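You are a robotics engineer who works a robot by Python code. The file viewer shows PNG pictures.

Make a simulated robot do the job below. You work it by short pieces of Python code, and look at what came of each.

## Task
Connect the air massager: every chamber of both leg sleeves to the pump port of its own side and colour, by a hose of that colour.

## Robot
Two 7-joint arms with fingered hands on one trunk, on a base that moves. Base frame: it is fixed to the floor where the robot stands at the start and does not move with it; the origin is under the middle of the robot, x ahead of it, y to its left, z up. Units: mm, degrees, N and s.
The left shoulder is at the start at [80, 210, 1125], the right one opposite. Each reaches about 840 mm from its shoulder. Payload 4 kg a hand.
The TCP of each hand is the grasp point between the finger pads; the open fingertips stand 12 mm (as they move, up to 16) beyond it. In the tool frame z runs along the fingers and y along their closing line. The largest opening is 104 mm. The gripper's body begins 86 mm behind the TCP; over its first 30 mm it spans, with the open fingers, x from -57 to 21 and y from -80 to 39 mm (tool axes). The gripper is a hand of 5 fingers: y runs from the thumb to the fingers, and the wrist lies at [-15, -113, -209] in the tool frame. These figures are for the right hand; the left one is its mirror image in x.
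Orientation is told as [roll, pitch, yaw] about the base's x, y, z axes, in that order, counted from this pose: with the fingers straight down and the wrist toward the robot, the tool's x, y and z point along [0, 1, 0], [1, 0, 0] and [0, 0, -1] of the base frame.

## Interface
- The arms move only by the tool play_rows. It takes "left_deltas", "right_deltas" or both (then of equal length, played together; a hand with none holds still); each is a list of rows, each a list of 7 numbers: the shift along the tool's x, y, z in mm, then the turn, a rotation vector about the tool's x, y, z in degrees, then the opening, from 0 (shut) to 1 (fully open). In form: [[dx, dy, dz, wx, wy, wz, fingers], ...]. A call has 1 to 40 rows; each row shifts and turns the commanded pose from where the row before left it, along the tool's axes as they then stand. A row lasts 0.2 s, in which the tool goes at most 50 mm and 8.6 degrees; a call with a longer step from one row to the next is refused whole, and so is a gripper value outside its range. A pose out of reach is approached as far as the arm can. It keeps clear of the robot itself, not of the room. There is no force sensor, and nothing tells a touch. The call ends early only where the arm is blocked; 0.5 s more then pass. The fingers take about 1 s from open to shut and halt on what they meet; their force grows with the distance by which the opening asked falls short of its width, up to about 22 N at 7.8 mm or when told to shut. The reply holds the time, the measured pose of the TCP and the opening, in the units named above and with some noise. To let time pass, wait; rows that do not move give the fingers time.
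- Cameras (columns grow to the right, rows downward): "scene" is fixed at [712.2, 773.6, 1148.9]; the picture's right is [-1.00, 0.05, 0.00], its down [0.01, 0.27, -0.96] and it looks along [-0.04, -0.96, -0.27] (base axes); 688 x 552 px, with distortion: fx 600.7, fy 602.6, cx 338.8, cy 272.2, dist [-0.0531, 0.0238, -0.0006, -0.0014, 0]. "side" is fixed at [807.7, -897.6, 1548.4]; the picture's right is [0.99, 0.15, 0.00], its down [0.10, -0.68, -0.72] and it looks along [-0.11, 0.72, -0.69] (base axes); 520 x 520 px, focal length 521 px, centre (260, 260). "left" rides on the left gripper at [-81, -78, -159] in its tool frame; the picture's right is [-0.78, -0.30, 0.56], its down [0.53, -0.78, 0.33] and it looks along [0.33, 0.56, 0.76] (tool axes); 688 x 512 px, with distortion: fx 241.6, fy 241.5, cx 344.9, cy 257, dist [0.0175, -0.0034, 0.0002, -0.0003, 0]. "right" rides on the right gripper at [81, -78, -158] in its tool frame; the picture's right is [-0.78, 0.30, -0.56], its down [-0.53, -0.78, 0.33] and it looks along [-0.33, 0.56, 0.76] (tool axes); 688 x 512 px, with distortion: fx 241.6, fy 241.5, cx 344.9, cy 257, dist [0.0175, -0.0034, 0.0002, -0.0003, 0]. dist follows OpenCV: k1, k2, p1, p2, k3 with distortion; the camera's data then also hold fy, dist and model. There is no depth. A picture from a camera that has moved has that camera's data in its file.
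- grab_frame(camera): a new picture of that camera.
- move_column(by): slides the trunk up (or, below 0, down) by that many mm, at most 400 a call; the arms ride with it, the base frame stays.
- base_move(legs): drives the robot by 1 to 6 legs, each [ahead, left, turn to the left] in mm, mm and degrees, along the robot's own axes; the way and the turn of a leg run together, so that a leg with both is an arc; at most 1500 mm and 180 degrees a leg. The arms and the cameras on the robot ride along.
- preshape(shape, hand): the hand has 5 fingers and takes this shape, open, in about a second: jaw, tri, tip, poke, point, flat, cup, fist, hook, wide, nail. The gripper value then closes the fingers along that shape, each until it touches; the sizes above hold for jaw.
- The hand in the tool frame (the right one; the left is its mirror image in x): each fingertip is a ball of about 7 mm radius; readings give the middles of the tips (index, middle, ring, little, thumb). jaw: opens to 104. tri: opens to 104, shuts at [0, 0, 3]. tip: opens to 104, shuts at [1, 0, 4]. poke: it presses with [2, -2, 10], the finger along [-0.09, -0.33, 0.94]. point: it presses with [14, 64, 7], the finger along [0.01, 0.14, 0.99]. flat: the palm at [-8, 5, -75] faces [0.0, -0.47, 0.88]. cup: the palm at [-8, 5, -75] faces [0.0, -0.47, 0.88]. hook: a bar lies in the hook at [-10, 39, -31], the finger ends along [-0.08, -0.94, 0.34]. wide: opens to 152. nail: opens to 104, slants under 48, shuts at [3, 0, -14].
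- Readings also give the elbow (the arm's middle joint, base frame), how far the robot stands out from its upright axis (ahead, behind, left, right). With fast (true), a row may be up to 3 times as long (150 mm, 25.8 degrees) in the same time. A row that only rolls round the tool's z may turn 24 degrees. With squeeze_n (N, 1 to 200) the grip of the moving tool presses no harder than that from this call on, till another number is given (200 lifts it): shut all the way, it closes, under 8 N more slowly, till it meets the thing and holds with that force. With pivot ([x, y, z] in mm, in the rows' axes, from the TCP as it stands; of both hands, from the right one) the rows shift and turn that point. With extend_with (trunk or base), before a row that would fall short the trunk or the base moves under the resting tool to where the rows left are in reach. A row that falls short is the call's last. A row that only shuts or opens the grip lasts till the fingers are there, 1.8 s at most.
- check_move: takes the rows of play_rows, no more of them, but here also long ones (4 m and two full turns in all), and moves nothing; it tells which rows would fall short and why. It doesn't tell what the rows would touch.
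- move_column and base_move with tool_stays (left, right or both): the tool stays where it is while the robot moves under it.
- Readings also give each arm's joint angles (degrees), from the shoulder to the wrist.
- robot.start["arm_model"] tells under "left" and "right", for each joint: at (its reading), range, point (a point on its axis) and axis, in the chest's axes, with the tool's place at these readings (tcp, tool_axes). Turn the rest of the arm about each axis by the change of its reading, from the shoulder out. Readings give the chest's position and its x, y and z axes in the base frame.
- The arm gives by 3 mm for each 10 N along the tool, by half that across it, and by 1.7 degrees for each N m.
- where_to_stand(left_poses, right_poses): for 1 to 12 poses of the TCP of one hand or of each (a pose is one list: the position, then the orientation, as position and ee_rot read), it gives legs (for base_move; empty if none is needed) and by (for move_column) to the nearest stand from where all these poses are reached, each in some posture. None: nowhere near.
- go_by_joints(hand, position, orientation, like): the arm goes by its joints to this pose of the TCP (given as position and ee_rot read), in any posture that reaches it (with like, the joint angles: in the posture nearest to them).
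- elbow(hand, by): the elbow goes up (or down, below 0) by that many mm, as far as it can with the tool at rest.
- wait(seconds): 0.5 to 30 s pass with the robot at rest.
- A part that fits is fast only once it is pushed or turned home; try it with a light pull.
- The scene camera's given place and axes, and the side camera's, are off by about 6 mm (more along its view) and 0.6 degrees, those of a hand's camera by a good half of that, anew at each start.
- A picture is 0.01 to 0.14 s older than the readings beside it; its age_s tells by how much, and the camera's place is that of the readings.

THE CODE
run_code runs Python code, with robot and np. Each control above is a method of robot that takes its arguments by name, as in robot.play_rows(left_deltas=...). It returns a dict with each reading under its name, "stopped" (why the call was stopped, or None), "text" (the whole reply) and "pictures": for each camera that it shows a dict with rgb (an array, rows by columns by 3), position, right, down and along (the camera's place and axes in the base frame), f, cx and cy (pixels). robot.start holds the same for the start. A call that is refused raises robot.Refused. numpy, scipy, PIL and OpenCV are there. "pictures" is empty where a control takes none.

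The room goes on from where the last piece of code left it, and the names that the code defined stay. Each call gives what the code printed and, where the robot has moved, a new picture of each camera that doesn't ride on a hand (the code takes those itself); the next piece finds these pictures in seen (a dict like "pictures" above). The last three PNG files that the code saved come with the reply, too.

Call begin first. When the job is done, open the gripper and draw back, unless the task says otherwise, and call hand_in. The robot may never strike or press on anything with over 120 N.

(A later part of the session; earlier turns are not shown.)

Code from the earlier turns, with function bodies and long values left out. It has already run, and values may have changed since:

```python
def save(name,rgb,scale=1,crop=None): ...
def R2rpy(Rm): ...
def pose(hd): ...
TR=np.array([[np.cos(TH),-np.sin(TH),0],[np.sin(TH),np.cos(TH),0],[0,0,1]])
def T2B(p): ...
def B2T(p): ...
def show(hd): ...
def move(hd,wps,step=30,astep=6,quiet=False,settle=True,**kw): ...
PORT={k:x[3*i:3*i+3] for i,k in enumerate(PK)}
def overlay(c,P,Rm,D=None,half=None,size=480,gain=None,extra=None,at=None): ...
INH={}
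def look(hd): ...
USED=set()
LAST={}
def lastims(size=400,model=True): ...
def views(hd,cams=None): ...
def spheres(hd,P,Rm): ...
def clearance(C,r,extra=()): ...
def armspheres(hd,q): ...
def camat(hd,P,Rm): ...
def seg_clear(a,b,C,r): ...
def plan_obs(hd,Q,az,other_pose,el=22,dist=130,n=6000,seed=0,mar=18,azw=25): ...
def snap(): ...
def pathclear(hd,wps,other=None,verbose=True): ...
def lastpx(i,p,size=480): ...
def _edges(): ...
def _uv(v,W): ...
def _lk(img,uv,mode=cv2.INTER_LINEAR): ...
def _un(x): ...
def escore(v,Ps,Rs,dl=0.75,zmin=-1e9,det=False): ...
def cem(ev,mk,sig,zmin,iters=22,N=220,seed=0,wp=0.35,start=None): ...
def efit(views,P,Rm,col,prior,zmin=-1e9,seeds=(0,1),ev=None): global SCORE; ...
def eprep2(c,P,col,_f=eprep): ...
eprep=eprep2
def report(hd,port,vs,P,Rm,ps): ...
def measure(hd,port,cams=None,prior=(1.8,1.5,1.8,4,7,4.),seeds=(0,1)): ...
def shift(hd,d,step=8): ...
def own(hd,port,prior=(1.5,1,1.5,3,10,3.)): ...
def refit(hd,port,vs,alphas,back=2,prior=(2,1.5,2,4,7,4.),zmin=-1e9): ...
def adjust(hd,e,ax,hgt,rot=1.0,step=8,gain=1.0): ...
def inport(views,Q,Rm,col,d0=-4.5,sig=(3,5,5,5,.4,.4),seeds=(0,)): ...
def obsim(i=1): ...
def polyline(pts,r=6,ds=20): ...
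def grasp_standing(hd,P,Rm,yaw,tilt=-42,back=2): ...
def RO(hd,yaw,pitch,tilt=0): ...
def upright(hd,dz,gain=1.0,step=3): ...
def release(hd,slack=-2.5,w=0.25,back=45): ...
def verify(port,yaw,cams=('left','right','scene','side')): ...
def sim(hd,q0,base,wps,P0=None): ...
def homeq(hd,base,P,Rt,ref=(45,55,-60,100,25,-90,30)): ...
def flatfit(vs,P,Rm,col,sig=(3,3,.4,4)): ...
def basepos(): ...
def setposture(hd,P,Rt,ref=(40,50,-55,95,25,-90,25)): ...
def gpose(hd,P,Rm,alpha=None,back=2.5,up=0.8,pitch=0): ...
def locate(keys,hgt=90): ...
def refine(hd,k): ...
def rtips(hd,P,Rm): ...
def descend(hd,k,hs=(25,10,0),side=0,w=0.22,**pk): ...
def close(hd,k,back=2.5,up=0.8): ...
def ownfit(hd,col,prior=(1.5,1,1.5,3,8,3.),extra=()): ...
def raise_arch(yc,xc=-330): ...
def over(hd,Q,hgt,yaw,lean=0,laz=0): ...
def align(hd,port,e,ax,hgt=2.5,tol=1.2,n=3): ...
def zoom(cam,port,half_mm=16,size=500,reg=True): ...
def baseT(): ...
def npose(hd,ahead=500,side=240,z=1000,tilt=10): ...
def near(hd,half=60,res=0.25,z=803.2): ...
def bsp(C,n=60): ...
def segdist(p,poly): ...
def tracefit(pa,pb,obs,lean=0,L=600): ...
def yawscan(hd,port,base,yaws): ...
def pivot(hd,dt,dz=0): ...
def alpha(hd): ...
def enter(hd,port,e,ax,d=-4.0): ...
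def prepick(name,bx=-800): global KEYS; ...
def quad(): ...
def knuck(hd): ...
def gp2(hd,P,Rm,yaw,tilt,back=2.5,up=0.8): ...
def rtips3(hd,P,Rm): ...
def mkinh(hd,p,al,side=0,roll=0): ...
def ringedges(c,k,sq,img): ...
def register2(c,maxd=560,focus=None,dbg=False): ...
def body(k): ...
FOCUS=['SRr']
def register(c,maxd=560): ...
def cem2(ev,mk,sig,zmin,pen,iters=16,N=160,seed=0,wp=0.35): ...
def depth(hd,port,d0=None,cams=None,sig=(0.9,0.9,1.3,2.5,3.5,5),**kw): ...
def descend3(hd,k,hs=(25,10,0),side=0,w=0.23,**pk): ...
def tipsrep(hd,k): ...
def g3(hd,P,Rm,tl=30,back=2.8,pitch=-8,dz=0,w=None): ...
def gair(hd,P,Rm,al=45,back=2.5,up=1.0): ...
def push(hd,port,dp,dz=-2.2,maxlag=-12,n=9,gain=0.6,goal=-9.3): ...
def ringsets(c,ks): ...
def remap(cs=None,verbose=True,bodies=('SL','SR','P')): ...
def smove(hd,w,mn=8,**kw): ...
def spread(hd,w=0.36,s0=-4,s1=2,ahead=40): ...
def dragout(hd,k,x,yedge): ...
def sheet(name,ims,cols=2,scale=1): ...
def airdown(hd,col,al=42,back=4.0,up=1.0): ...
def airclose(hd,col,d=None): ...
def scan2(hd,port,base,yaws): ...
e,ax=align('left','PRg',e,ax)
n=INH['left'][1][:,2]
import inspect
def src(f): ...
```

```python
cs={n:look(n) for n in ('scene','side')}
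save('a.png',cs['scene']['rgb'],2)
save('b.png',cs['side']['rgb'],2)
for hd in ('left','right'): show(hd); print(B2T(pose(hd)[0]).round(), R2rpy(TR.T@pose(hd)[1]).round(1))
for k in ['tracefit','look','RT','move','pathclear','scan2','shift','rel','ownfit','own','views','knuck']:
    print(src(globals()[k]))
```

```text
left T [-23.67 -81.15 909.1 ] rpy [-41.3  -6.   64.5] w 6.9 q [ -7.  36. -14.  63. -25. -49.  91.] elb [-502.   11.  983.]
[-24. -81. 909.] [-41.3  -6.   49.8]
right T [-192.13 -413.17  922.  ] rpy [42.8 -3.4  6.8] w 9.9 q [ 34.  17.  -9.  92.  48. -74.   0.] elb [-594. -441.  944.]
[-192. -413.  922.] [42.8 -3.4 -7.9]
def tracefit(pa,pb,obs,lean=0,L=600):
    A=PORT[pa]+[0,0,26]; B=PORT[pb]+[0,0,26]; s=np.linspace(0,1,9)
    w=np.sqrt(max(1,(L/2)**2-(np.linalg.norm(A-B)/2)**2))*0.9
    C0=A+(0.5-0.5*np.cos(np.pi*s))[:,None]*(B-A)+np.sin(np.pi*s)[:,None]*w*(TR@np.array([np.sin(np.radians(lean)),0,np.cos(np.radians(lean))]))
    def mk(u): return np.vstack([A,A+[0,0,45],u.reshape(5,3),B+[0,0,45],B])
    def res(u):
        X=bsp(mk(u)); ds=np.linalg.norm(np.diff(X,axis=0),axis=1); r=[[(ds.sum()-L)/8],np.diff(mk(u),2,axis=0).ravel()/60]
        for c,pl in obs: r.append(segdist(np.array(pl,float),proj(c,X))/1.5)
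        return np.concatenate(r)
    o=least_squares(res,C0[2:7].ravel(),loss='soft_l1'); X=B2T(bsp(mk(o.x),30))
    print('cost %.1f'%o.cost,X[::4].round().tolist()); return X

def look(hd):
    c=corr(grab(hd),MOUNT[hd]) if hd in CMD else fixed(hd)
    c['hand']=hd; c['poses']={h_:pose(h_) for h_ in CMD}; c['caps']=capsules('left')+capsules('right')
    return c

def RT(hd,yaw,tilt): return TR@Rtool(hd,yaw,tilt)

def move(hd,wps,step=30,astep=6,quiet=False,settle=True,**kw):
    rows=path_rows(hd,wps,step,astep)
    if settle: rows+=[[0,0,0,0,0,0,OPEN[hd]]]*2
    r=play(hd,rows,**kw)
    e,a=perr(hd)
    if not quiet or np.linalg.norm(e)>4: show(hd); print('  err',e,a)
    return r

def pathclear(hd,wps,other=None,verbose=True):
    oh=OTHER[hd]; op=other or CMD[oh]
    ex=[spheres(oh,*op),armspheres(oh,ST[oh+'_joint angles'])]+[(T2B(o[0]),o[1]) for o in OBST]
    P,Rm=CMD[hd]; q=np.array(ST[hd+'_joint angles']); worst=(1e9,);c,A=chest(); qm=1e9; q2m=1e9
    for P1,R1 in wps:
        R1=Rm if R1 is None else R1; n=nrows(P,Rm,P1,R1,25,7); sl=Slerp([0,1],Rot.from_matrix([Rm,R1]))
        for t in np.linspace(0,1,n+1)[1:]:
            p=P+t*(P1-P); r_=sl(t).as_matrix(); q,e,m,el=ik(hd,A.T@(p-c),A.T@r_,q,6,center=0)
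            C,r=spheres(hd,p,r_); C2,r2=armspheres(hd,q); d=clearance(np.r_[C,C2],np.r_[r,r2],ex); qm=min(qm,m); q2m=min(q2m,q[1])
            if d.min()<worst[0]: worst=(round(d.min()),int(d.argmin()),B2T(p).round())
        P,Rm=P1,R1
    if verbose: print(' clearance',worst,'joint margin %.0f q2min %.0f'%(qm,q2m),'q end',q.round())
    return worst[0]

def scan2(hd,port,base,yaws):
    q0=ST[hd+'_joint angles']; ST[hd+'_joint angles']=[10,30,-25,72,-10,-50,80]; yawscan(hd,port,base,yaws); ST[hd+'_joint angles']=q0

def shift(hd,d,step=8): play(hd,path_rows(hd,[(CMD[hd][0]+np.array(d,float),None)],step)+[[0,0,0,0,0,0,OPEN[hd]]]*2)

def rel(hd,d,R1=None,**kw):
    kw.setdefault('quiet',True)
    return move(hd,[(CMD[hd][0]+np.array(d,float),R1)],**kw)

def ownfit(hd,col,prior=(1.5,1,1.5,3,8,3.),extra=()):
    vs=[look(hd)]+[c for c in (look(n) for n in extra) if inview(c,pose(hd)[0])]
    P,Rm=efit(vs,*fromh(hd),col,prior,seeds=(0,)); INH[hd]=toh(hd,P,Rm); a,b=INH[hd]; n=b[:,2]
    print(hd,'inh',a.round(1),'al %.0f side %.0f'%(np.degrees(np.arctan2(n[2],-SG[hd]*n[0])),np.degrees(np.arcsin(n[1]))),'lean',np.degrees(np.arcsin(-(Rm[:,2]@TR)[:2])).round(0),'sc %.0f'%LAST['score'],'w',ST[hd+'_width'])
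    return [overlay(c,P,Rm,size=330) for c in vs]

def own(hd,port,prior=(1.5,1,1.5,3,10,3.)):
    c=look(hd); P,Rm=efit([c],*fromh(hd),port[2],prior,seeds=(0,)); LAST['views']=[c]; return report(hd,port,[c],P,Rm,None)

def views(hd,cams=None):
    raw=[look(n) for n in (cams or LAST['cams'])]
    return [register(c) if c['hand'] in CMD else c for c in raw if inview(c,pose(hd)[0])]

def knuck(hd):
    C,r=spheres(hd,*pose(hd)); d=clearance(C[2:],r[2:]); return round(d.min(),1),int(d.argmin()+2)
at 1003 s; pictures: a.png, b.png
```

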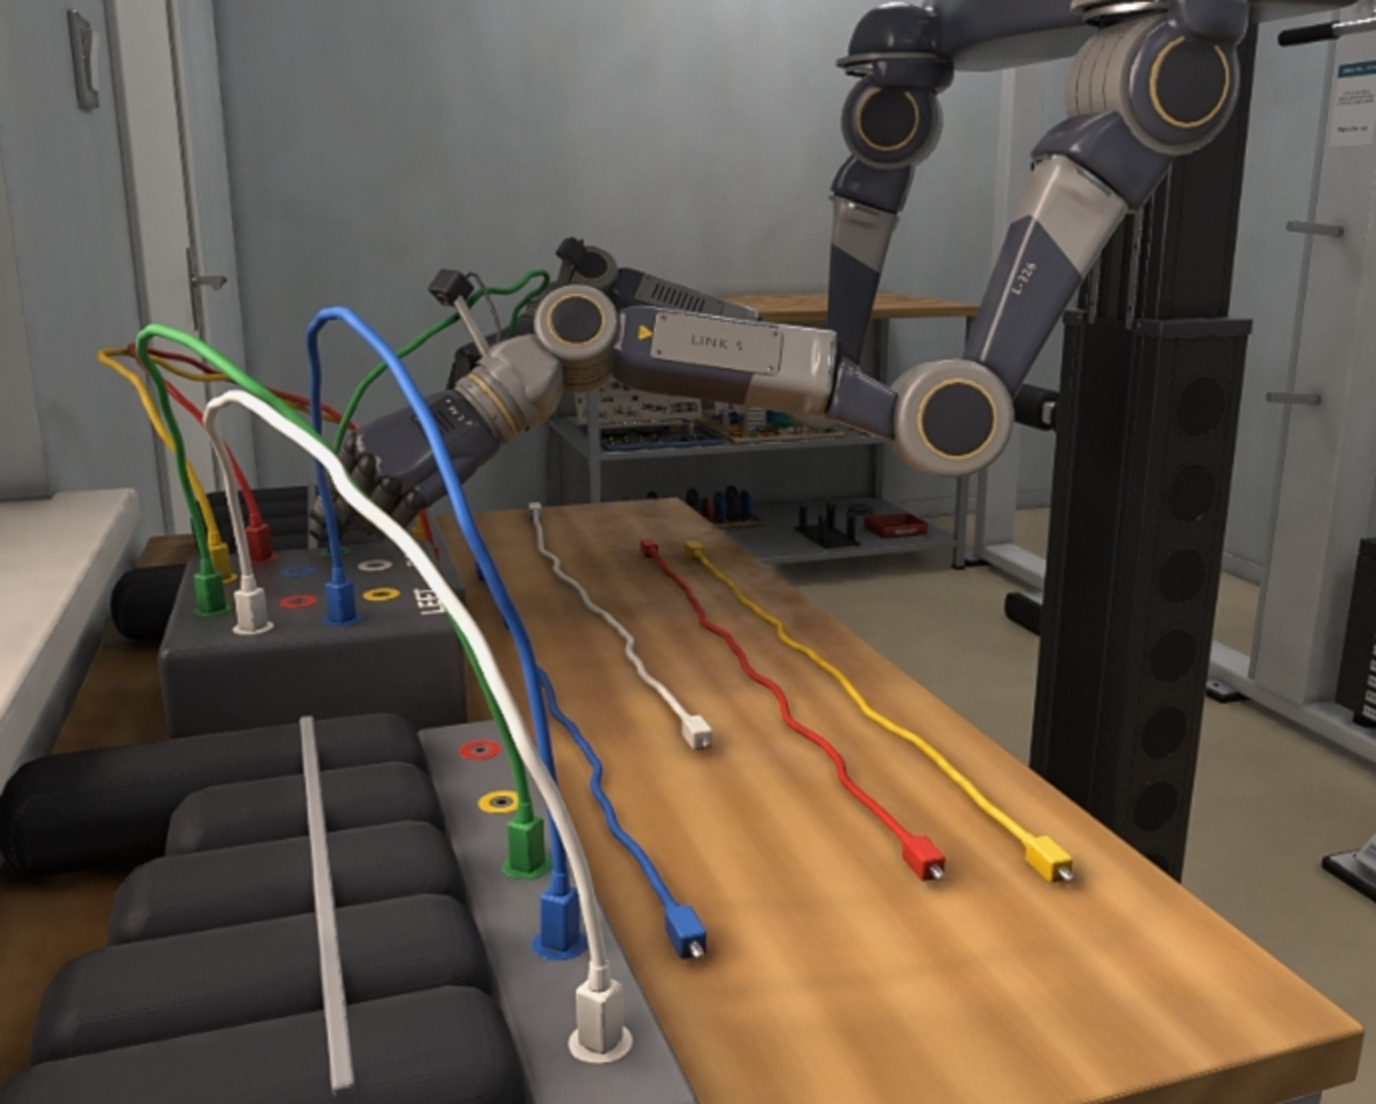

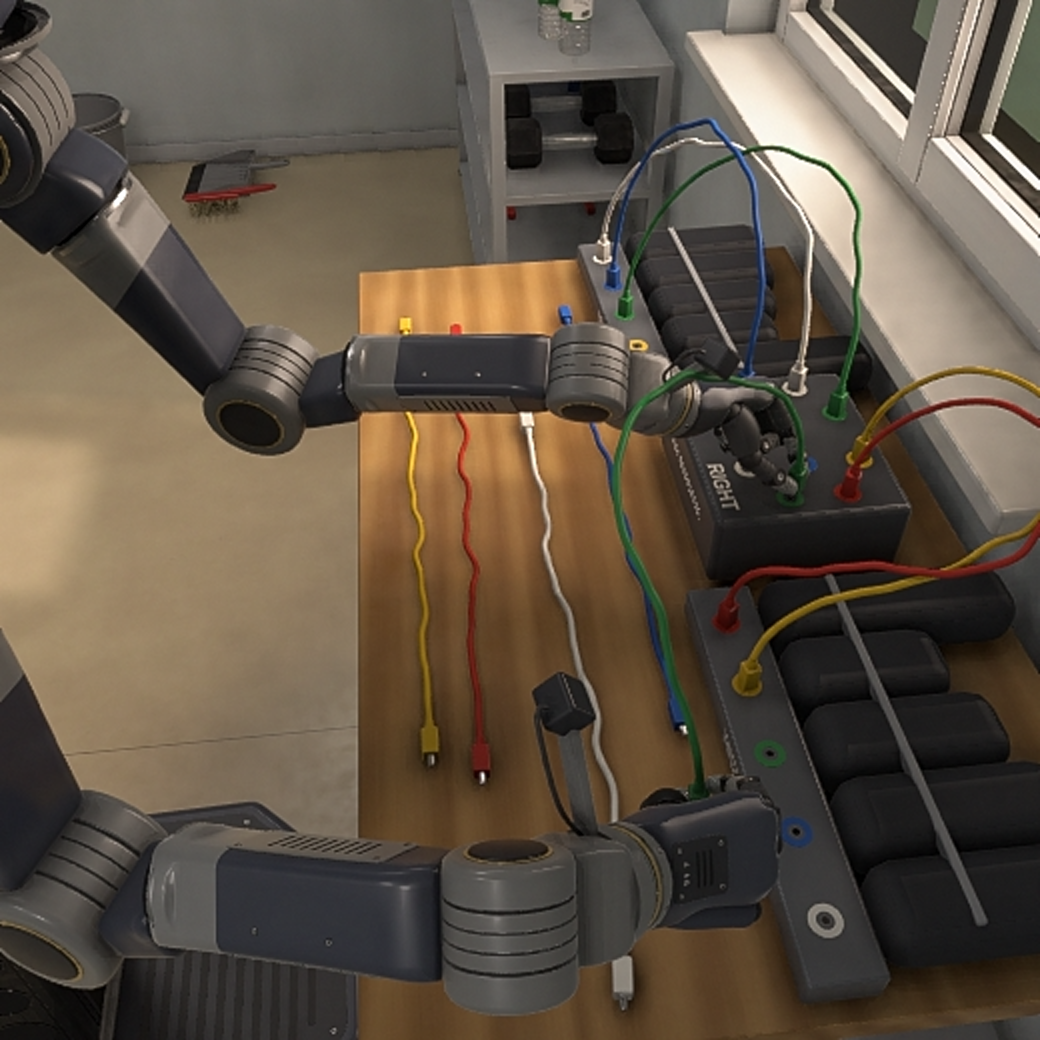

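```python
FOCUS[0]='PRg'
ims=[zoom(n,'PRg',half_mm=30,size=450) for n in ('left','right','side','scene')]
sheet('a.png',ims,2)
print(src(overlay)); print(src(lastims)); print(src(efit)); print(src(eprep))
```

```text
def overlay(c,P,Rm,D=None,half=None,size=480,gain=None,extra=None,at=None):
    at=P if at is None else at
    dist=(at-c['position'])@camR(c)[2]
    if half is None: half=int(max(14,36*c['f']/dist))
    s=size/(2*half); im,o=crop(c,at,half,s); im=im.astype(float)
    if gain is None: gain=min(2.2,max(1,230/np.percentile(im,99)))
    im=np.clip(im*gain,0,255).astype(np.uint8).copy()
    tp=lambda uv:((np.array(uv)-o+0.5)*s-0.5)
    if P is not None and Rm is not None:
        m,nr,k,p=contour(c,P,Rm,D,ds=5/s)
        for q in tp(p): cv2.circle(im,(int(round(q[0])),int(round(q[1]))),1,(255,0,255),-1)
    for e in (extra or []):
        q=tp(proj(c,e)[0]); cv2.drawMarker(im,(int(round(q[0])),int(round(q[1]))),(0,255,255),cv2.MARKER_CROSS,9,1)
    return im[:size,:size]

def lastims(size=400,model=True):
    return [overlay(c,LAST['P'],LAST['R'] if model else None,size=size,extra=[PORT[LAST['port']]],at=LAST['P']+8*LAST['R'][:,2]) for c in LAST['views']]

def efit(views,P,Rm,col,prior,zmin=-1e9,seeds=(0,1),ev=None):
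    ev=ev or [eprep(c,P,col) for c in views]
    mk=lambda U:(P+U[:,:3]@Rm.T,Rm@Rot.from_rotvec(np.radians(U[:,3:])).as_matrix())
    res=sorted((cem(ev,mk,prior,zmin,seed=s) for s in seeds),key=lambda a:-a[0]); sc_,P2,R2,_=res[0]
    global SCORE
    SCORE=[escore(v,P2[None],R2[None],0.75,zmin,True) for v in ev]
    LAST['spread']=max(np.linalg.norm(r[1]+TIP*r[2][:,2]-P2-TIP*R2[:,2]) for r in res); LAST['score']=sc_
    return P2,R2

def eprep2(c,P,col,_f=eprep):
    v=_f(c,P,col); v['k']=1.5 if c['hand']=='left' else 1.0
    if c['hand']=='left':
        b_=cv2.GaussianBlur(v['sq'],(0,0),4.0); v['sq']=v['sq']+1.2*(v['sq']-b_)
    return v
at 1003 s; pictures: a.png
```

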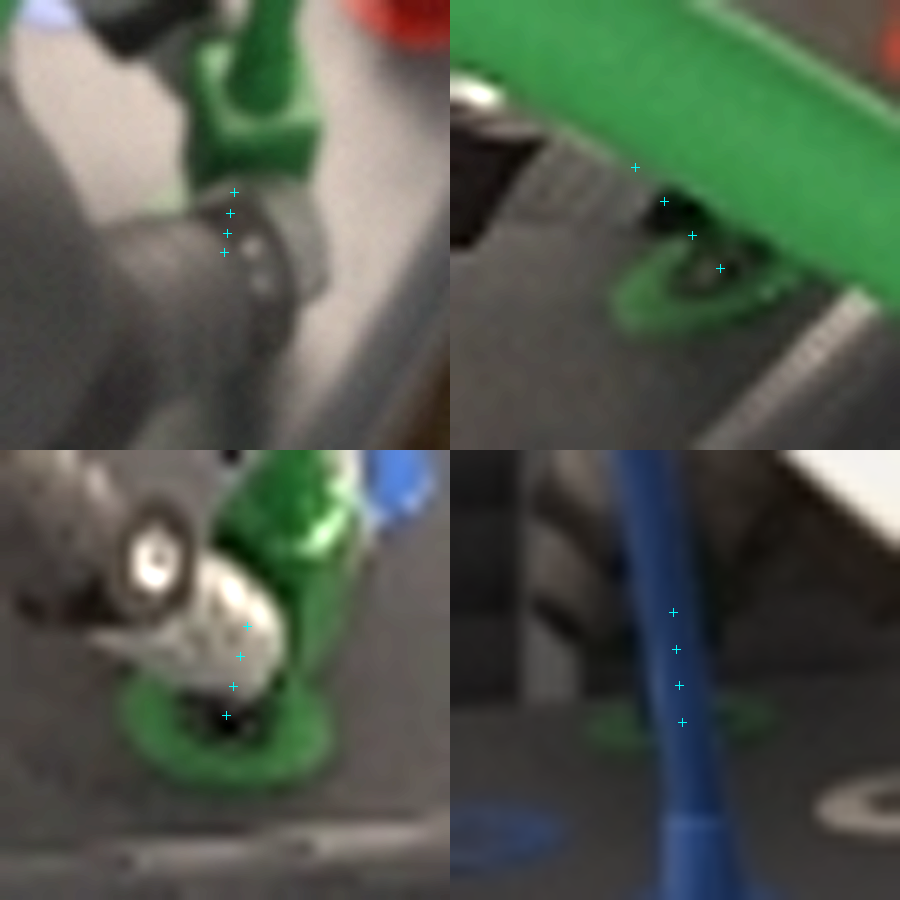

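```python
shift('left',(0,0,3))
im1=ownfit('right','g')
Q=T2B((-190,-405,890))
w=[over('right',Q,0,-8,4,-40)]
smove('right',w,step=10,astep=2)
quad()
```

```text
right inh [-2.1 -0.9  8. ] al 43 side 1 lean [-3.  5.] sc -0 w 9.5
 clearance (83, 0, array([-188., -411.,  920.])) joint margin 37 q2min 20 q end [ 34.  22.  -8.  85.  52. -78.   5.]
at 1008 s; pictures: scene, side, a.png
```

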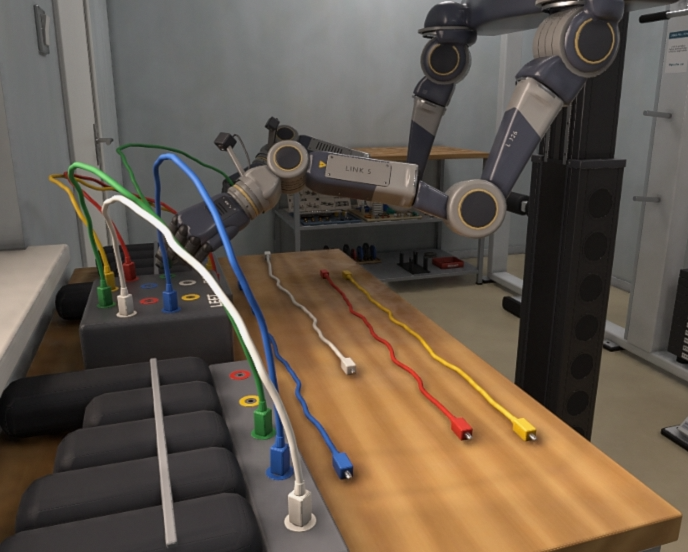

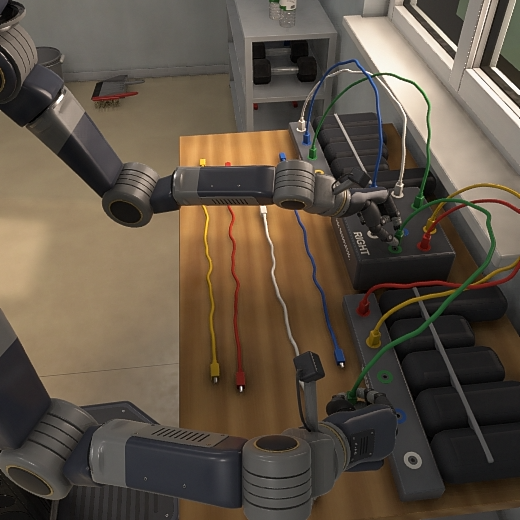

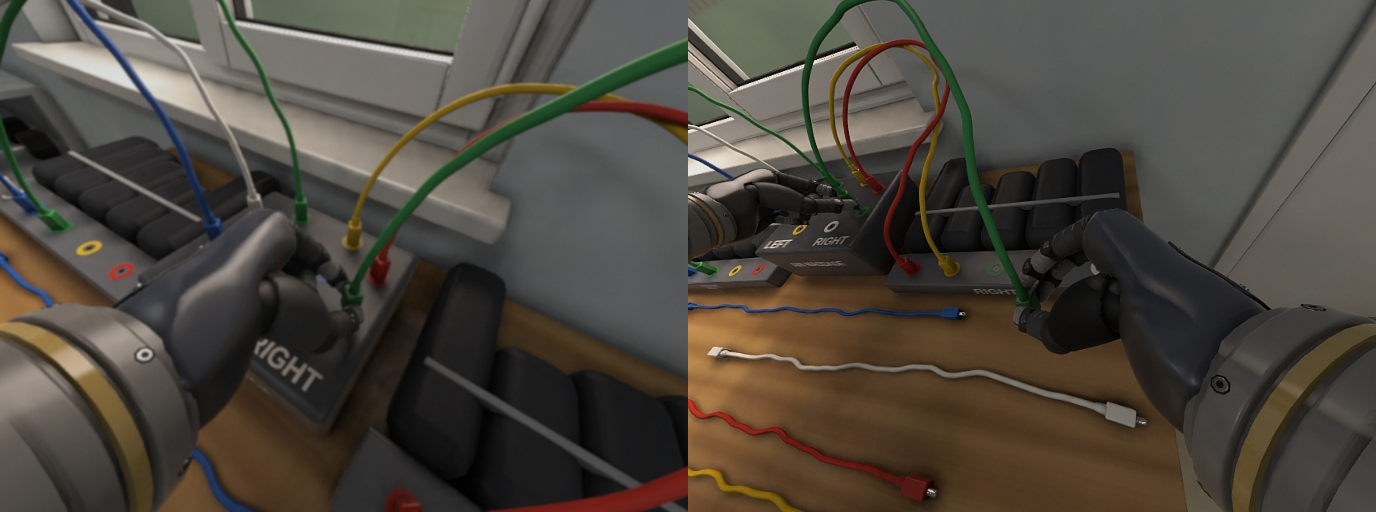

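```python
FOCUS[0]='PRg'; LAST['cams']=('left','right','side')
vs=views('left')
e,ax=refit('left','PRg',vs,(35,42,49,56),back=2.5,zmin=PORT['PRg'][2]-0.3)
sheet('a.png',lastims(440)+lastims(440,False),3)
```

```text
[(4, 49), (4, 42), (4, 56), (4, 35)]
PRg tip [2.1 2.8 2.9] lean [-0.9 -4.2] | inh [-0.4  1.   1.6] al 47 sc 4 sp 0.0 w 7.4 lag [-0.3  0.1 -0.9]
at 1008 s; pictures: a.png
```

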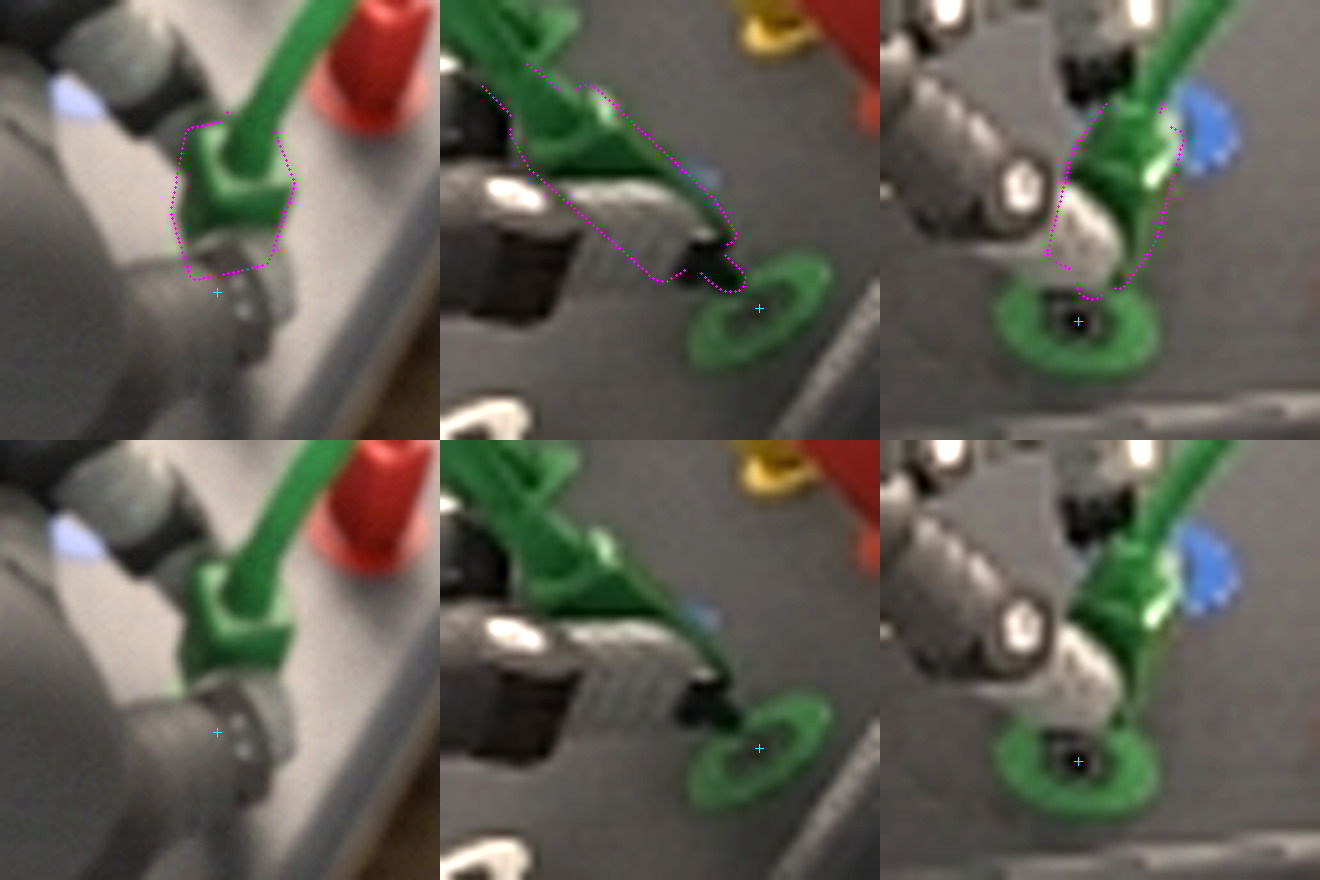

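```python
adjust('left',e,ax,2.5,rot=0.7)
e,ax=measure('left','PRg',prior=(1.5,1.2,1.5,3,6,3.))
sheet('a.png',lastims(440)+lastims(440,False),3)
```

```text
PRg tip [0.5 0.6 2.7] lean [-1.3 -1.5] | inh [-1.9  0.5  2.1] al 47 sc 6 sp 0.0 w 7.9 lag [ 1.  -1.1 -1.3]
at 1009 s; pictures: scene, side, a.png
```

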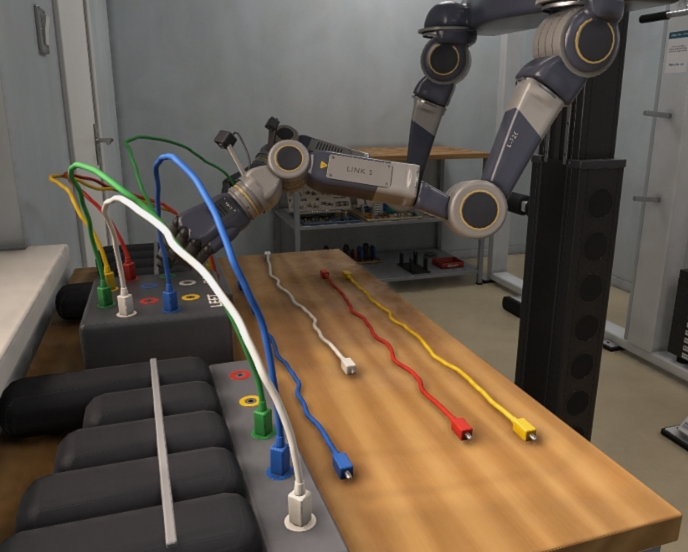

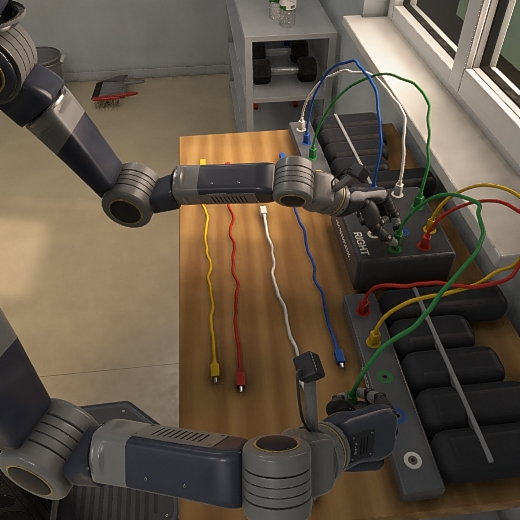

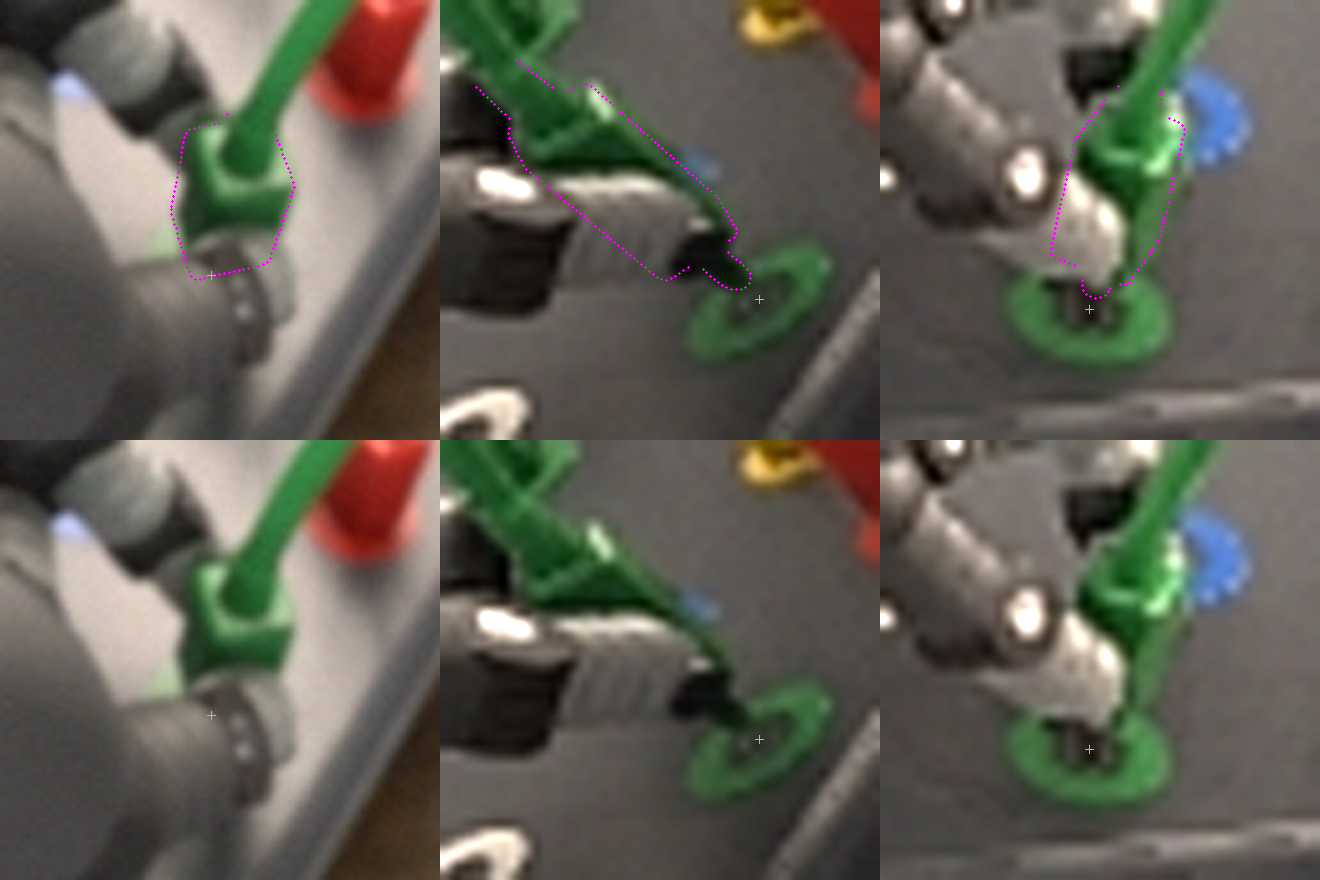

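```python
dp=enter('left','PRg',e,ax,d=-4.5)
sheet('a.png',lastims(440)+lastims(440,False),3)
```

```text
PRg depth -3.1 lean [-2.2  0.5] off [ 0.2 -0. ] sc 4 cmd z 903.5 lag [ 1.1 -2.5 -2. ] inh [-2.6 -0.6  1.9] al 49 knuck 9.7
at 1011 s; pictures: scene, side, a.png
```

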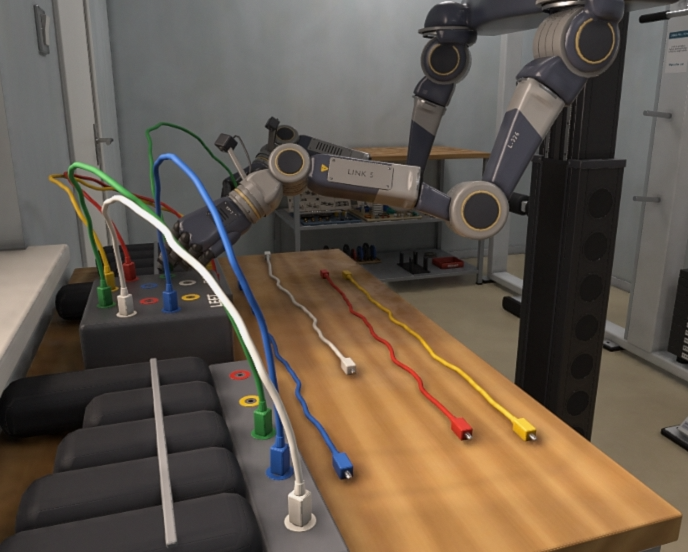

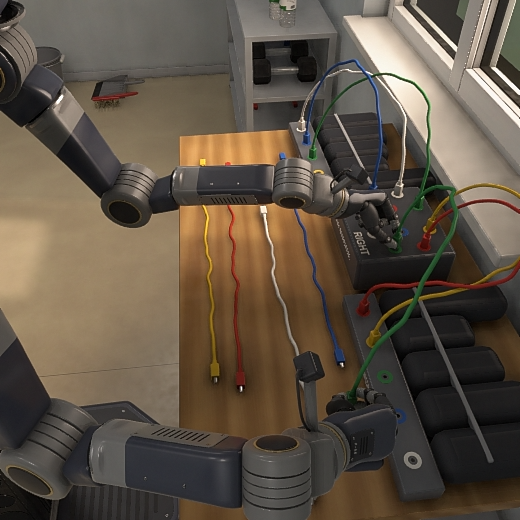

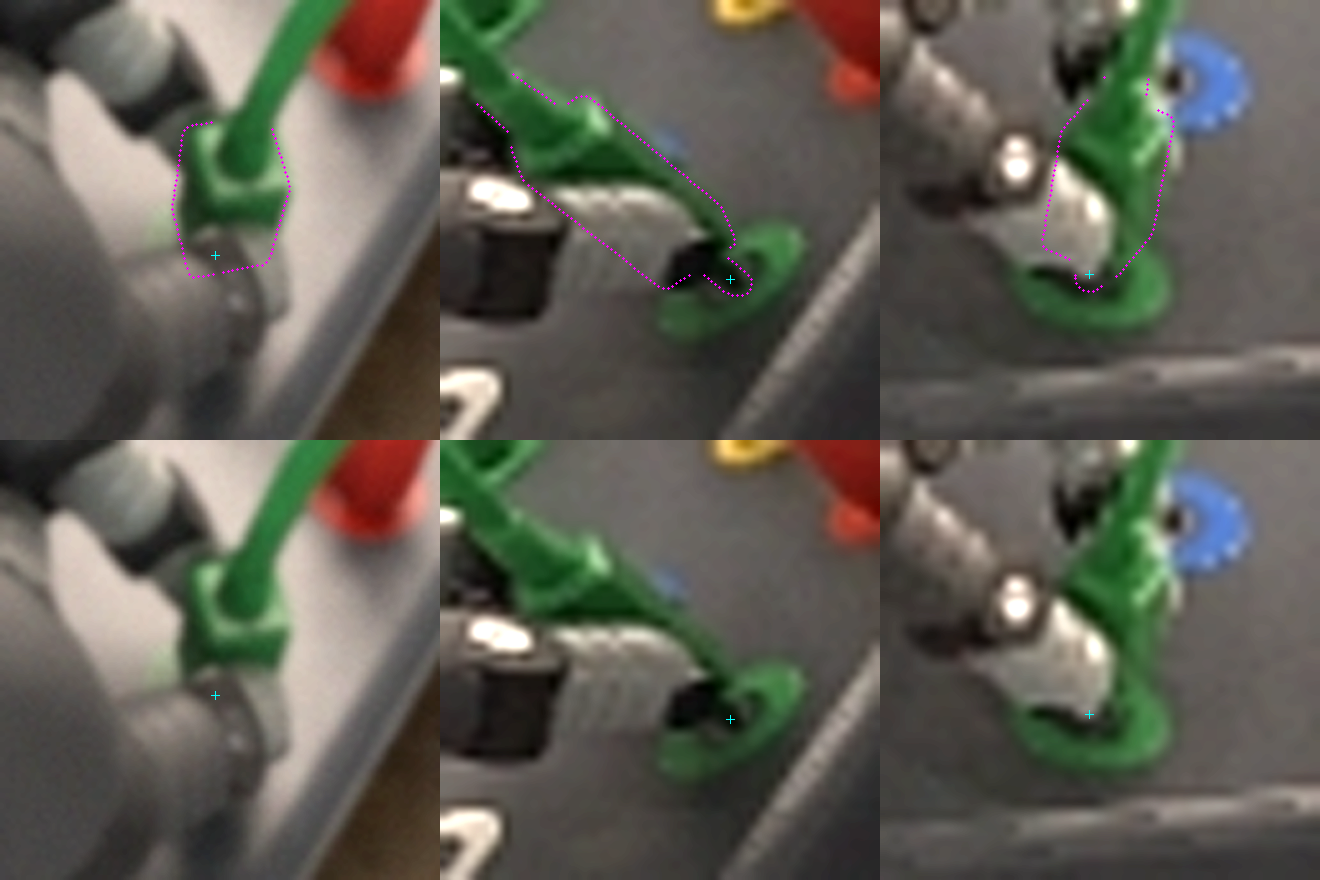

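```python
smove('right',[over('right',T2B((-187,-405,890)),0,-8,6,-30)],step=10,astep=2)
dp=push('left','PRg',dp,n=4)
sheet('a.png',lastims(440)+lastims(440,False),3)
```

```text
clearance (80, 4, array([-184., -411.,  919.])) joint margin 36 q2min 23 q end [ 34.  23.  -8.  83.  51. -79.   7.]
PRg depth -3.3 lean [ 0.1 -1.1] off [ 0.  -0.8] sc 6 cmd z 901.3 lag [-0.4 -1.  -3.6] inh [-4.  -0.5  0.8] al 47 knuck 10.4
PRg depth -3.3 lean [ 1.1 -1.7] off [-0.2 -0.8] sc 6 cmd z 899.1 lag [ 0.4 -0.7 -4.8] inh [-5.4 -0.4  2.5] al 46 knuck 8.8
PRg depth -4.4 lean [ 0.9 -0.8] off [ 0.3 -0.4] sc 4 cmd z 896.8 lag [ 0.1 -1.2 -6.5] inh [-4.4 -0.   1.3] al 45 knuck 6.7
PRg depth -5.5 lean [1.1 1.7] off [ 0.2 -0.5] sc 5 cmd z 894.5 lag [-0.4 -1.8 -7.5] inh [-4.7  0.2  2. ] al 46 knuck 4.0
at 1017 s; pictures: scene, side, a.png
```

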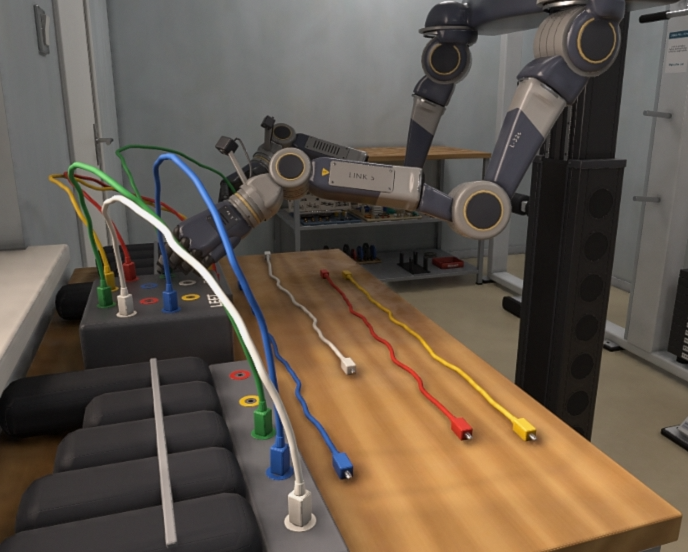

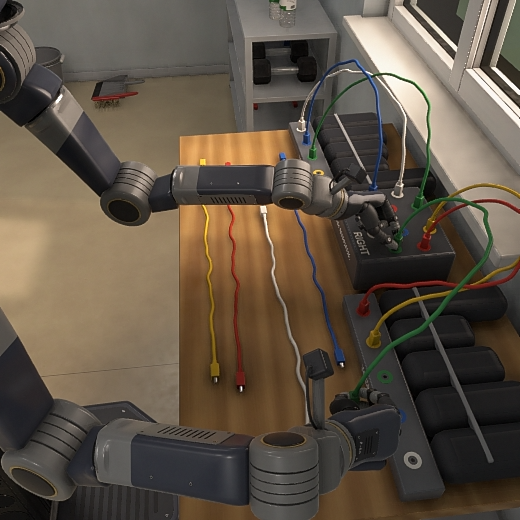

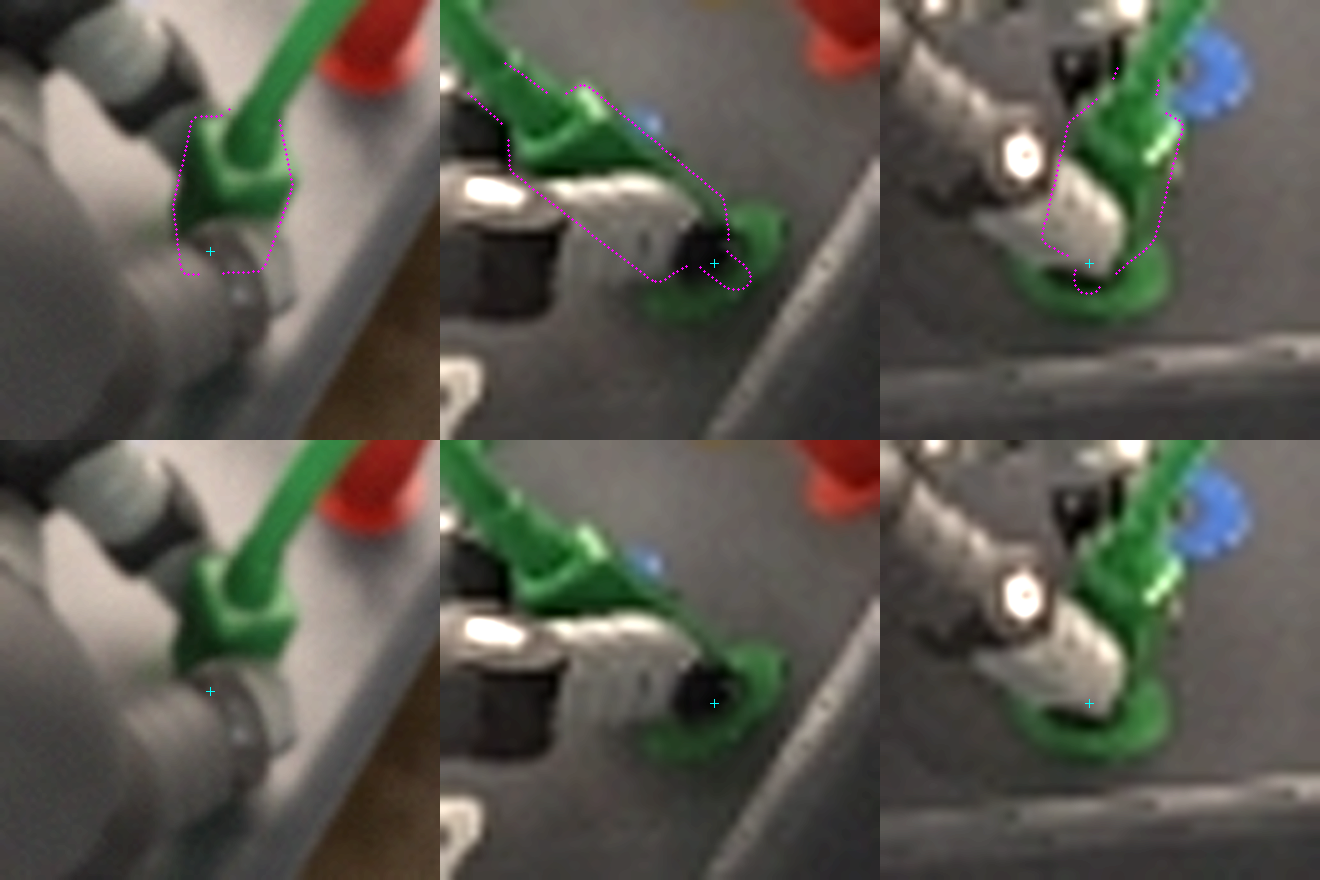

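```python
print(knuck('left'), R2rpy(TR.T@pose('left')[1]).round(1))
pivot('left',3,dz=-1.0)
dp=depth('left','PRg',sig=(1,1,1.8,2.5,3.5,5))
dp=push('left','PRg',dp,n=2,gain=0.4)
print(knuck('left'), R2rpy(TR.T@pose('left')[1]).round(1))
sheet('a.png',lastims(440)+lastims(440,False),3)
```

```text
(np.float64(4.0), 5) [-44.6  -1.1  49.9]
PRg depth -5.8 lean [2.  1.2] off [ 0.5 -0.5] sc 4 cmd z 893.7 lag [-0.5 -1.6 -8.1] inh [-3.6 -0.2  2.2] al 47 knuck 7.1
PRg depth -6.0 lean [1.5 0.5] off [ 0.2 -0.6] sc 4 cmd z 892.5 lag [-1.4 -1.4 -7.9] inh [-4.9 -0.6  0.5] al 47 knuck 5.3
PRg depth -8.1 lean [-1.  -0.4] off [ 0.2 -0.6] sc 5 cmd z 891.3 lag [-1.4 -0.6 -7.4] inh [-2.9 -0.6 -0. ] al 47 knuck 3.1
(np.float64(3.1), 5) [-43.1  -3.6  49.9]
at 1020 s; pictures: scene, side, a.png
```

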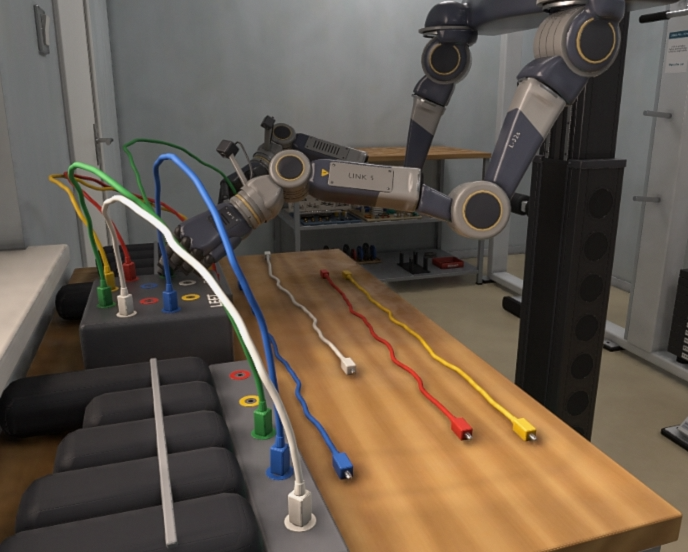

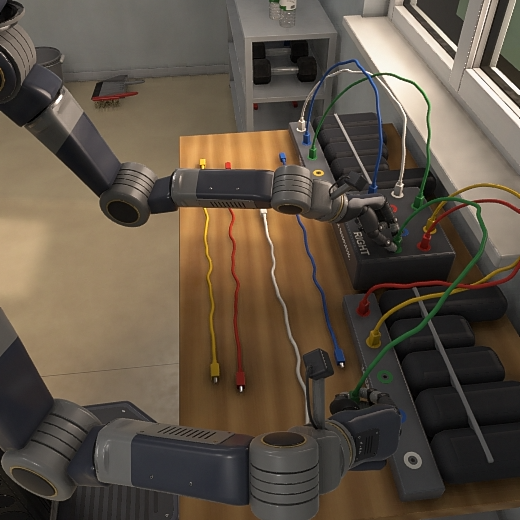

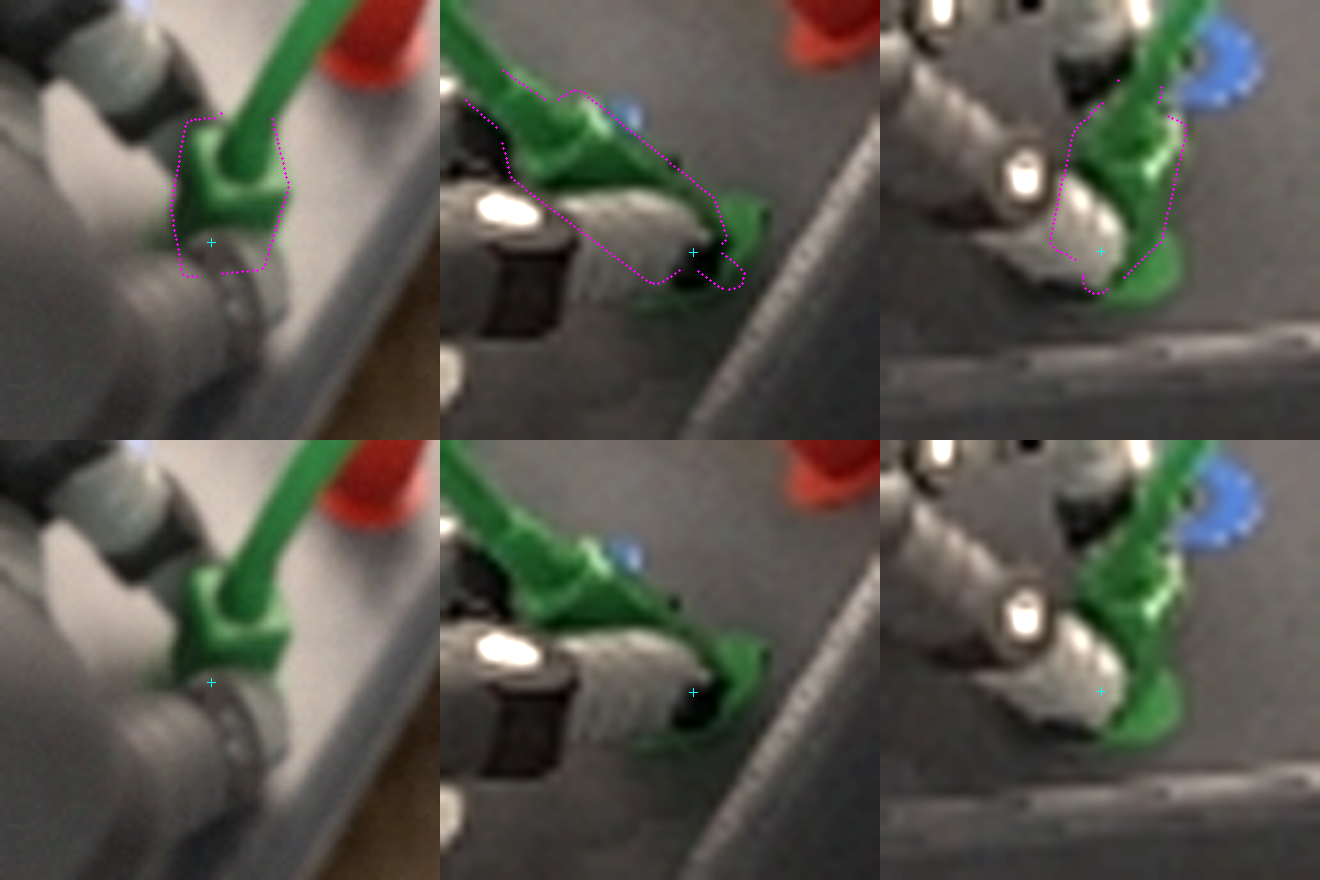

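```python
pivot('left',1.5,dz=-2.0)
dp=depth('left','PRg',sig=(1,1,1.8,2.5,3.5,5))
shift('left',(0,0,-1.5),step=3)
dp=depth('left','PRg',sig=(1,1,1.8,2.5,3.5,5))
sheet('a.png',lastims(440)+lastims(440,False),3)
```

```text
PRg depth -9.2 lean [-2.4  0.2] off [-0.  -0.5] sc 7 cmd z 889.4 lag [ 0.1 -1.6 -7.8] inh [-3.2 -0.   1. ] al 50 knuck 3.4
PRg depth -10.8 lean [-1.7 -0.1] off [ 0.2 -0.3] sc 7 cmd z 887.9 lag [-0.2 -1.5 -9. ] inh [-3.2 -0.6  1.3] al 50 knuck 3.1
at 1021 s; pictures: scene, side, a.png
```

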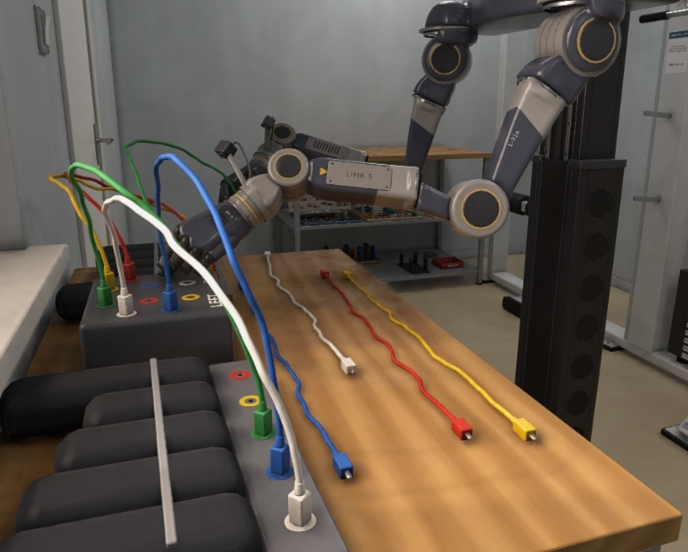

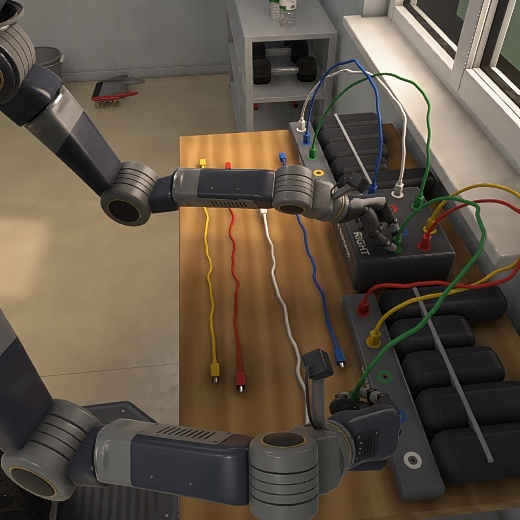

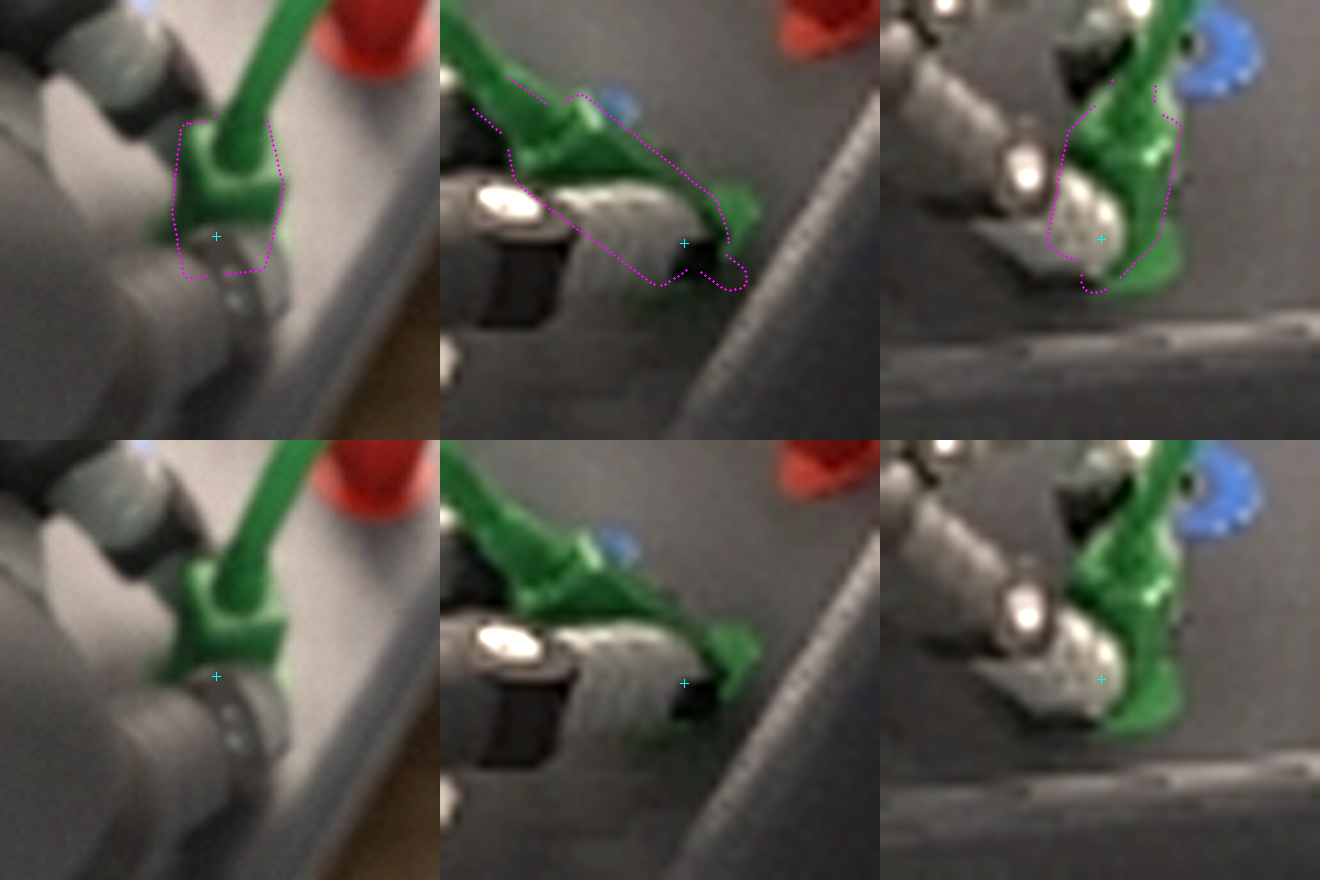

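```python
release('left')
USED.add('PRg')
ims=verify('PRg',50)
ims+= [zoom(n,'PRg',half_mm=22,size=330) for n in ('left','right','side')]
sheet('a.png',ims,4)
```

```text
PRg depth -10.5 lean [-1.5 -0.6] sc 11
at 1027 s; pictures: scene, side, a.png
```

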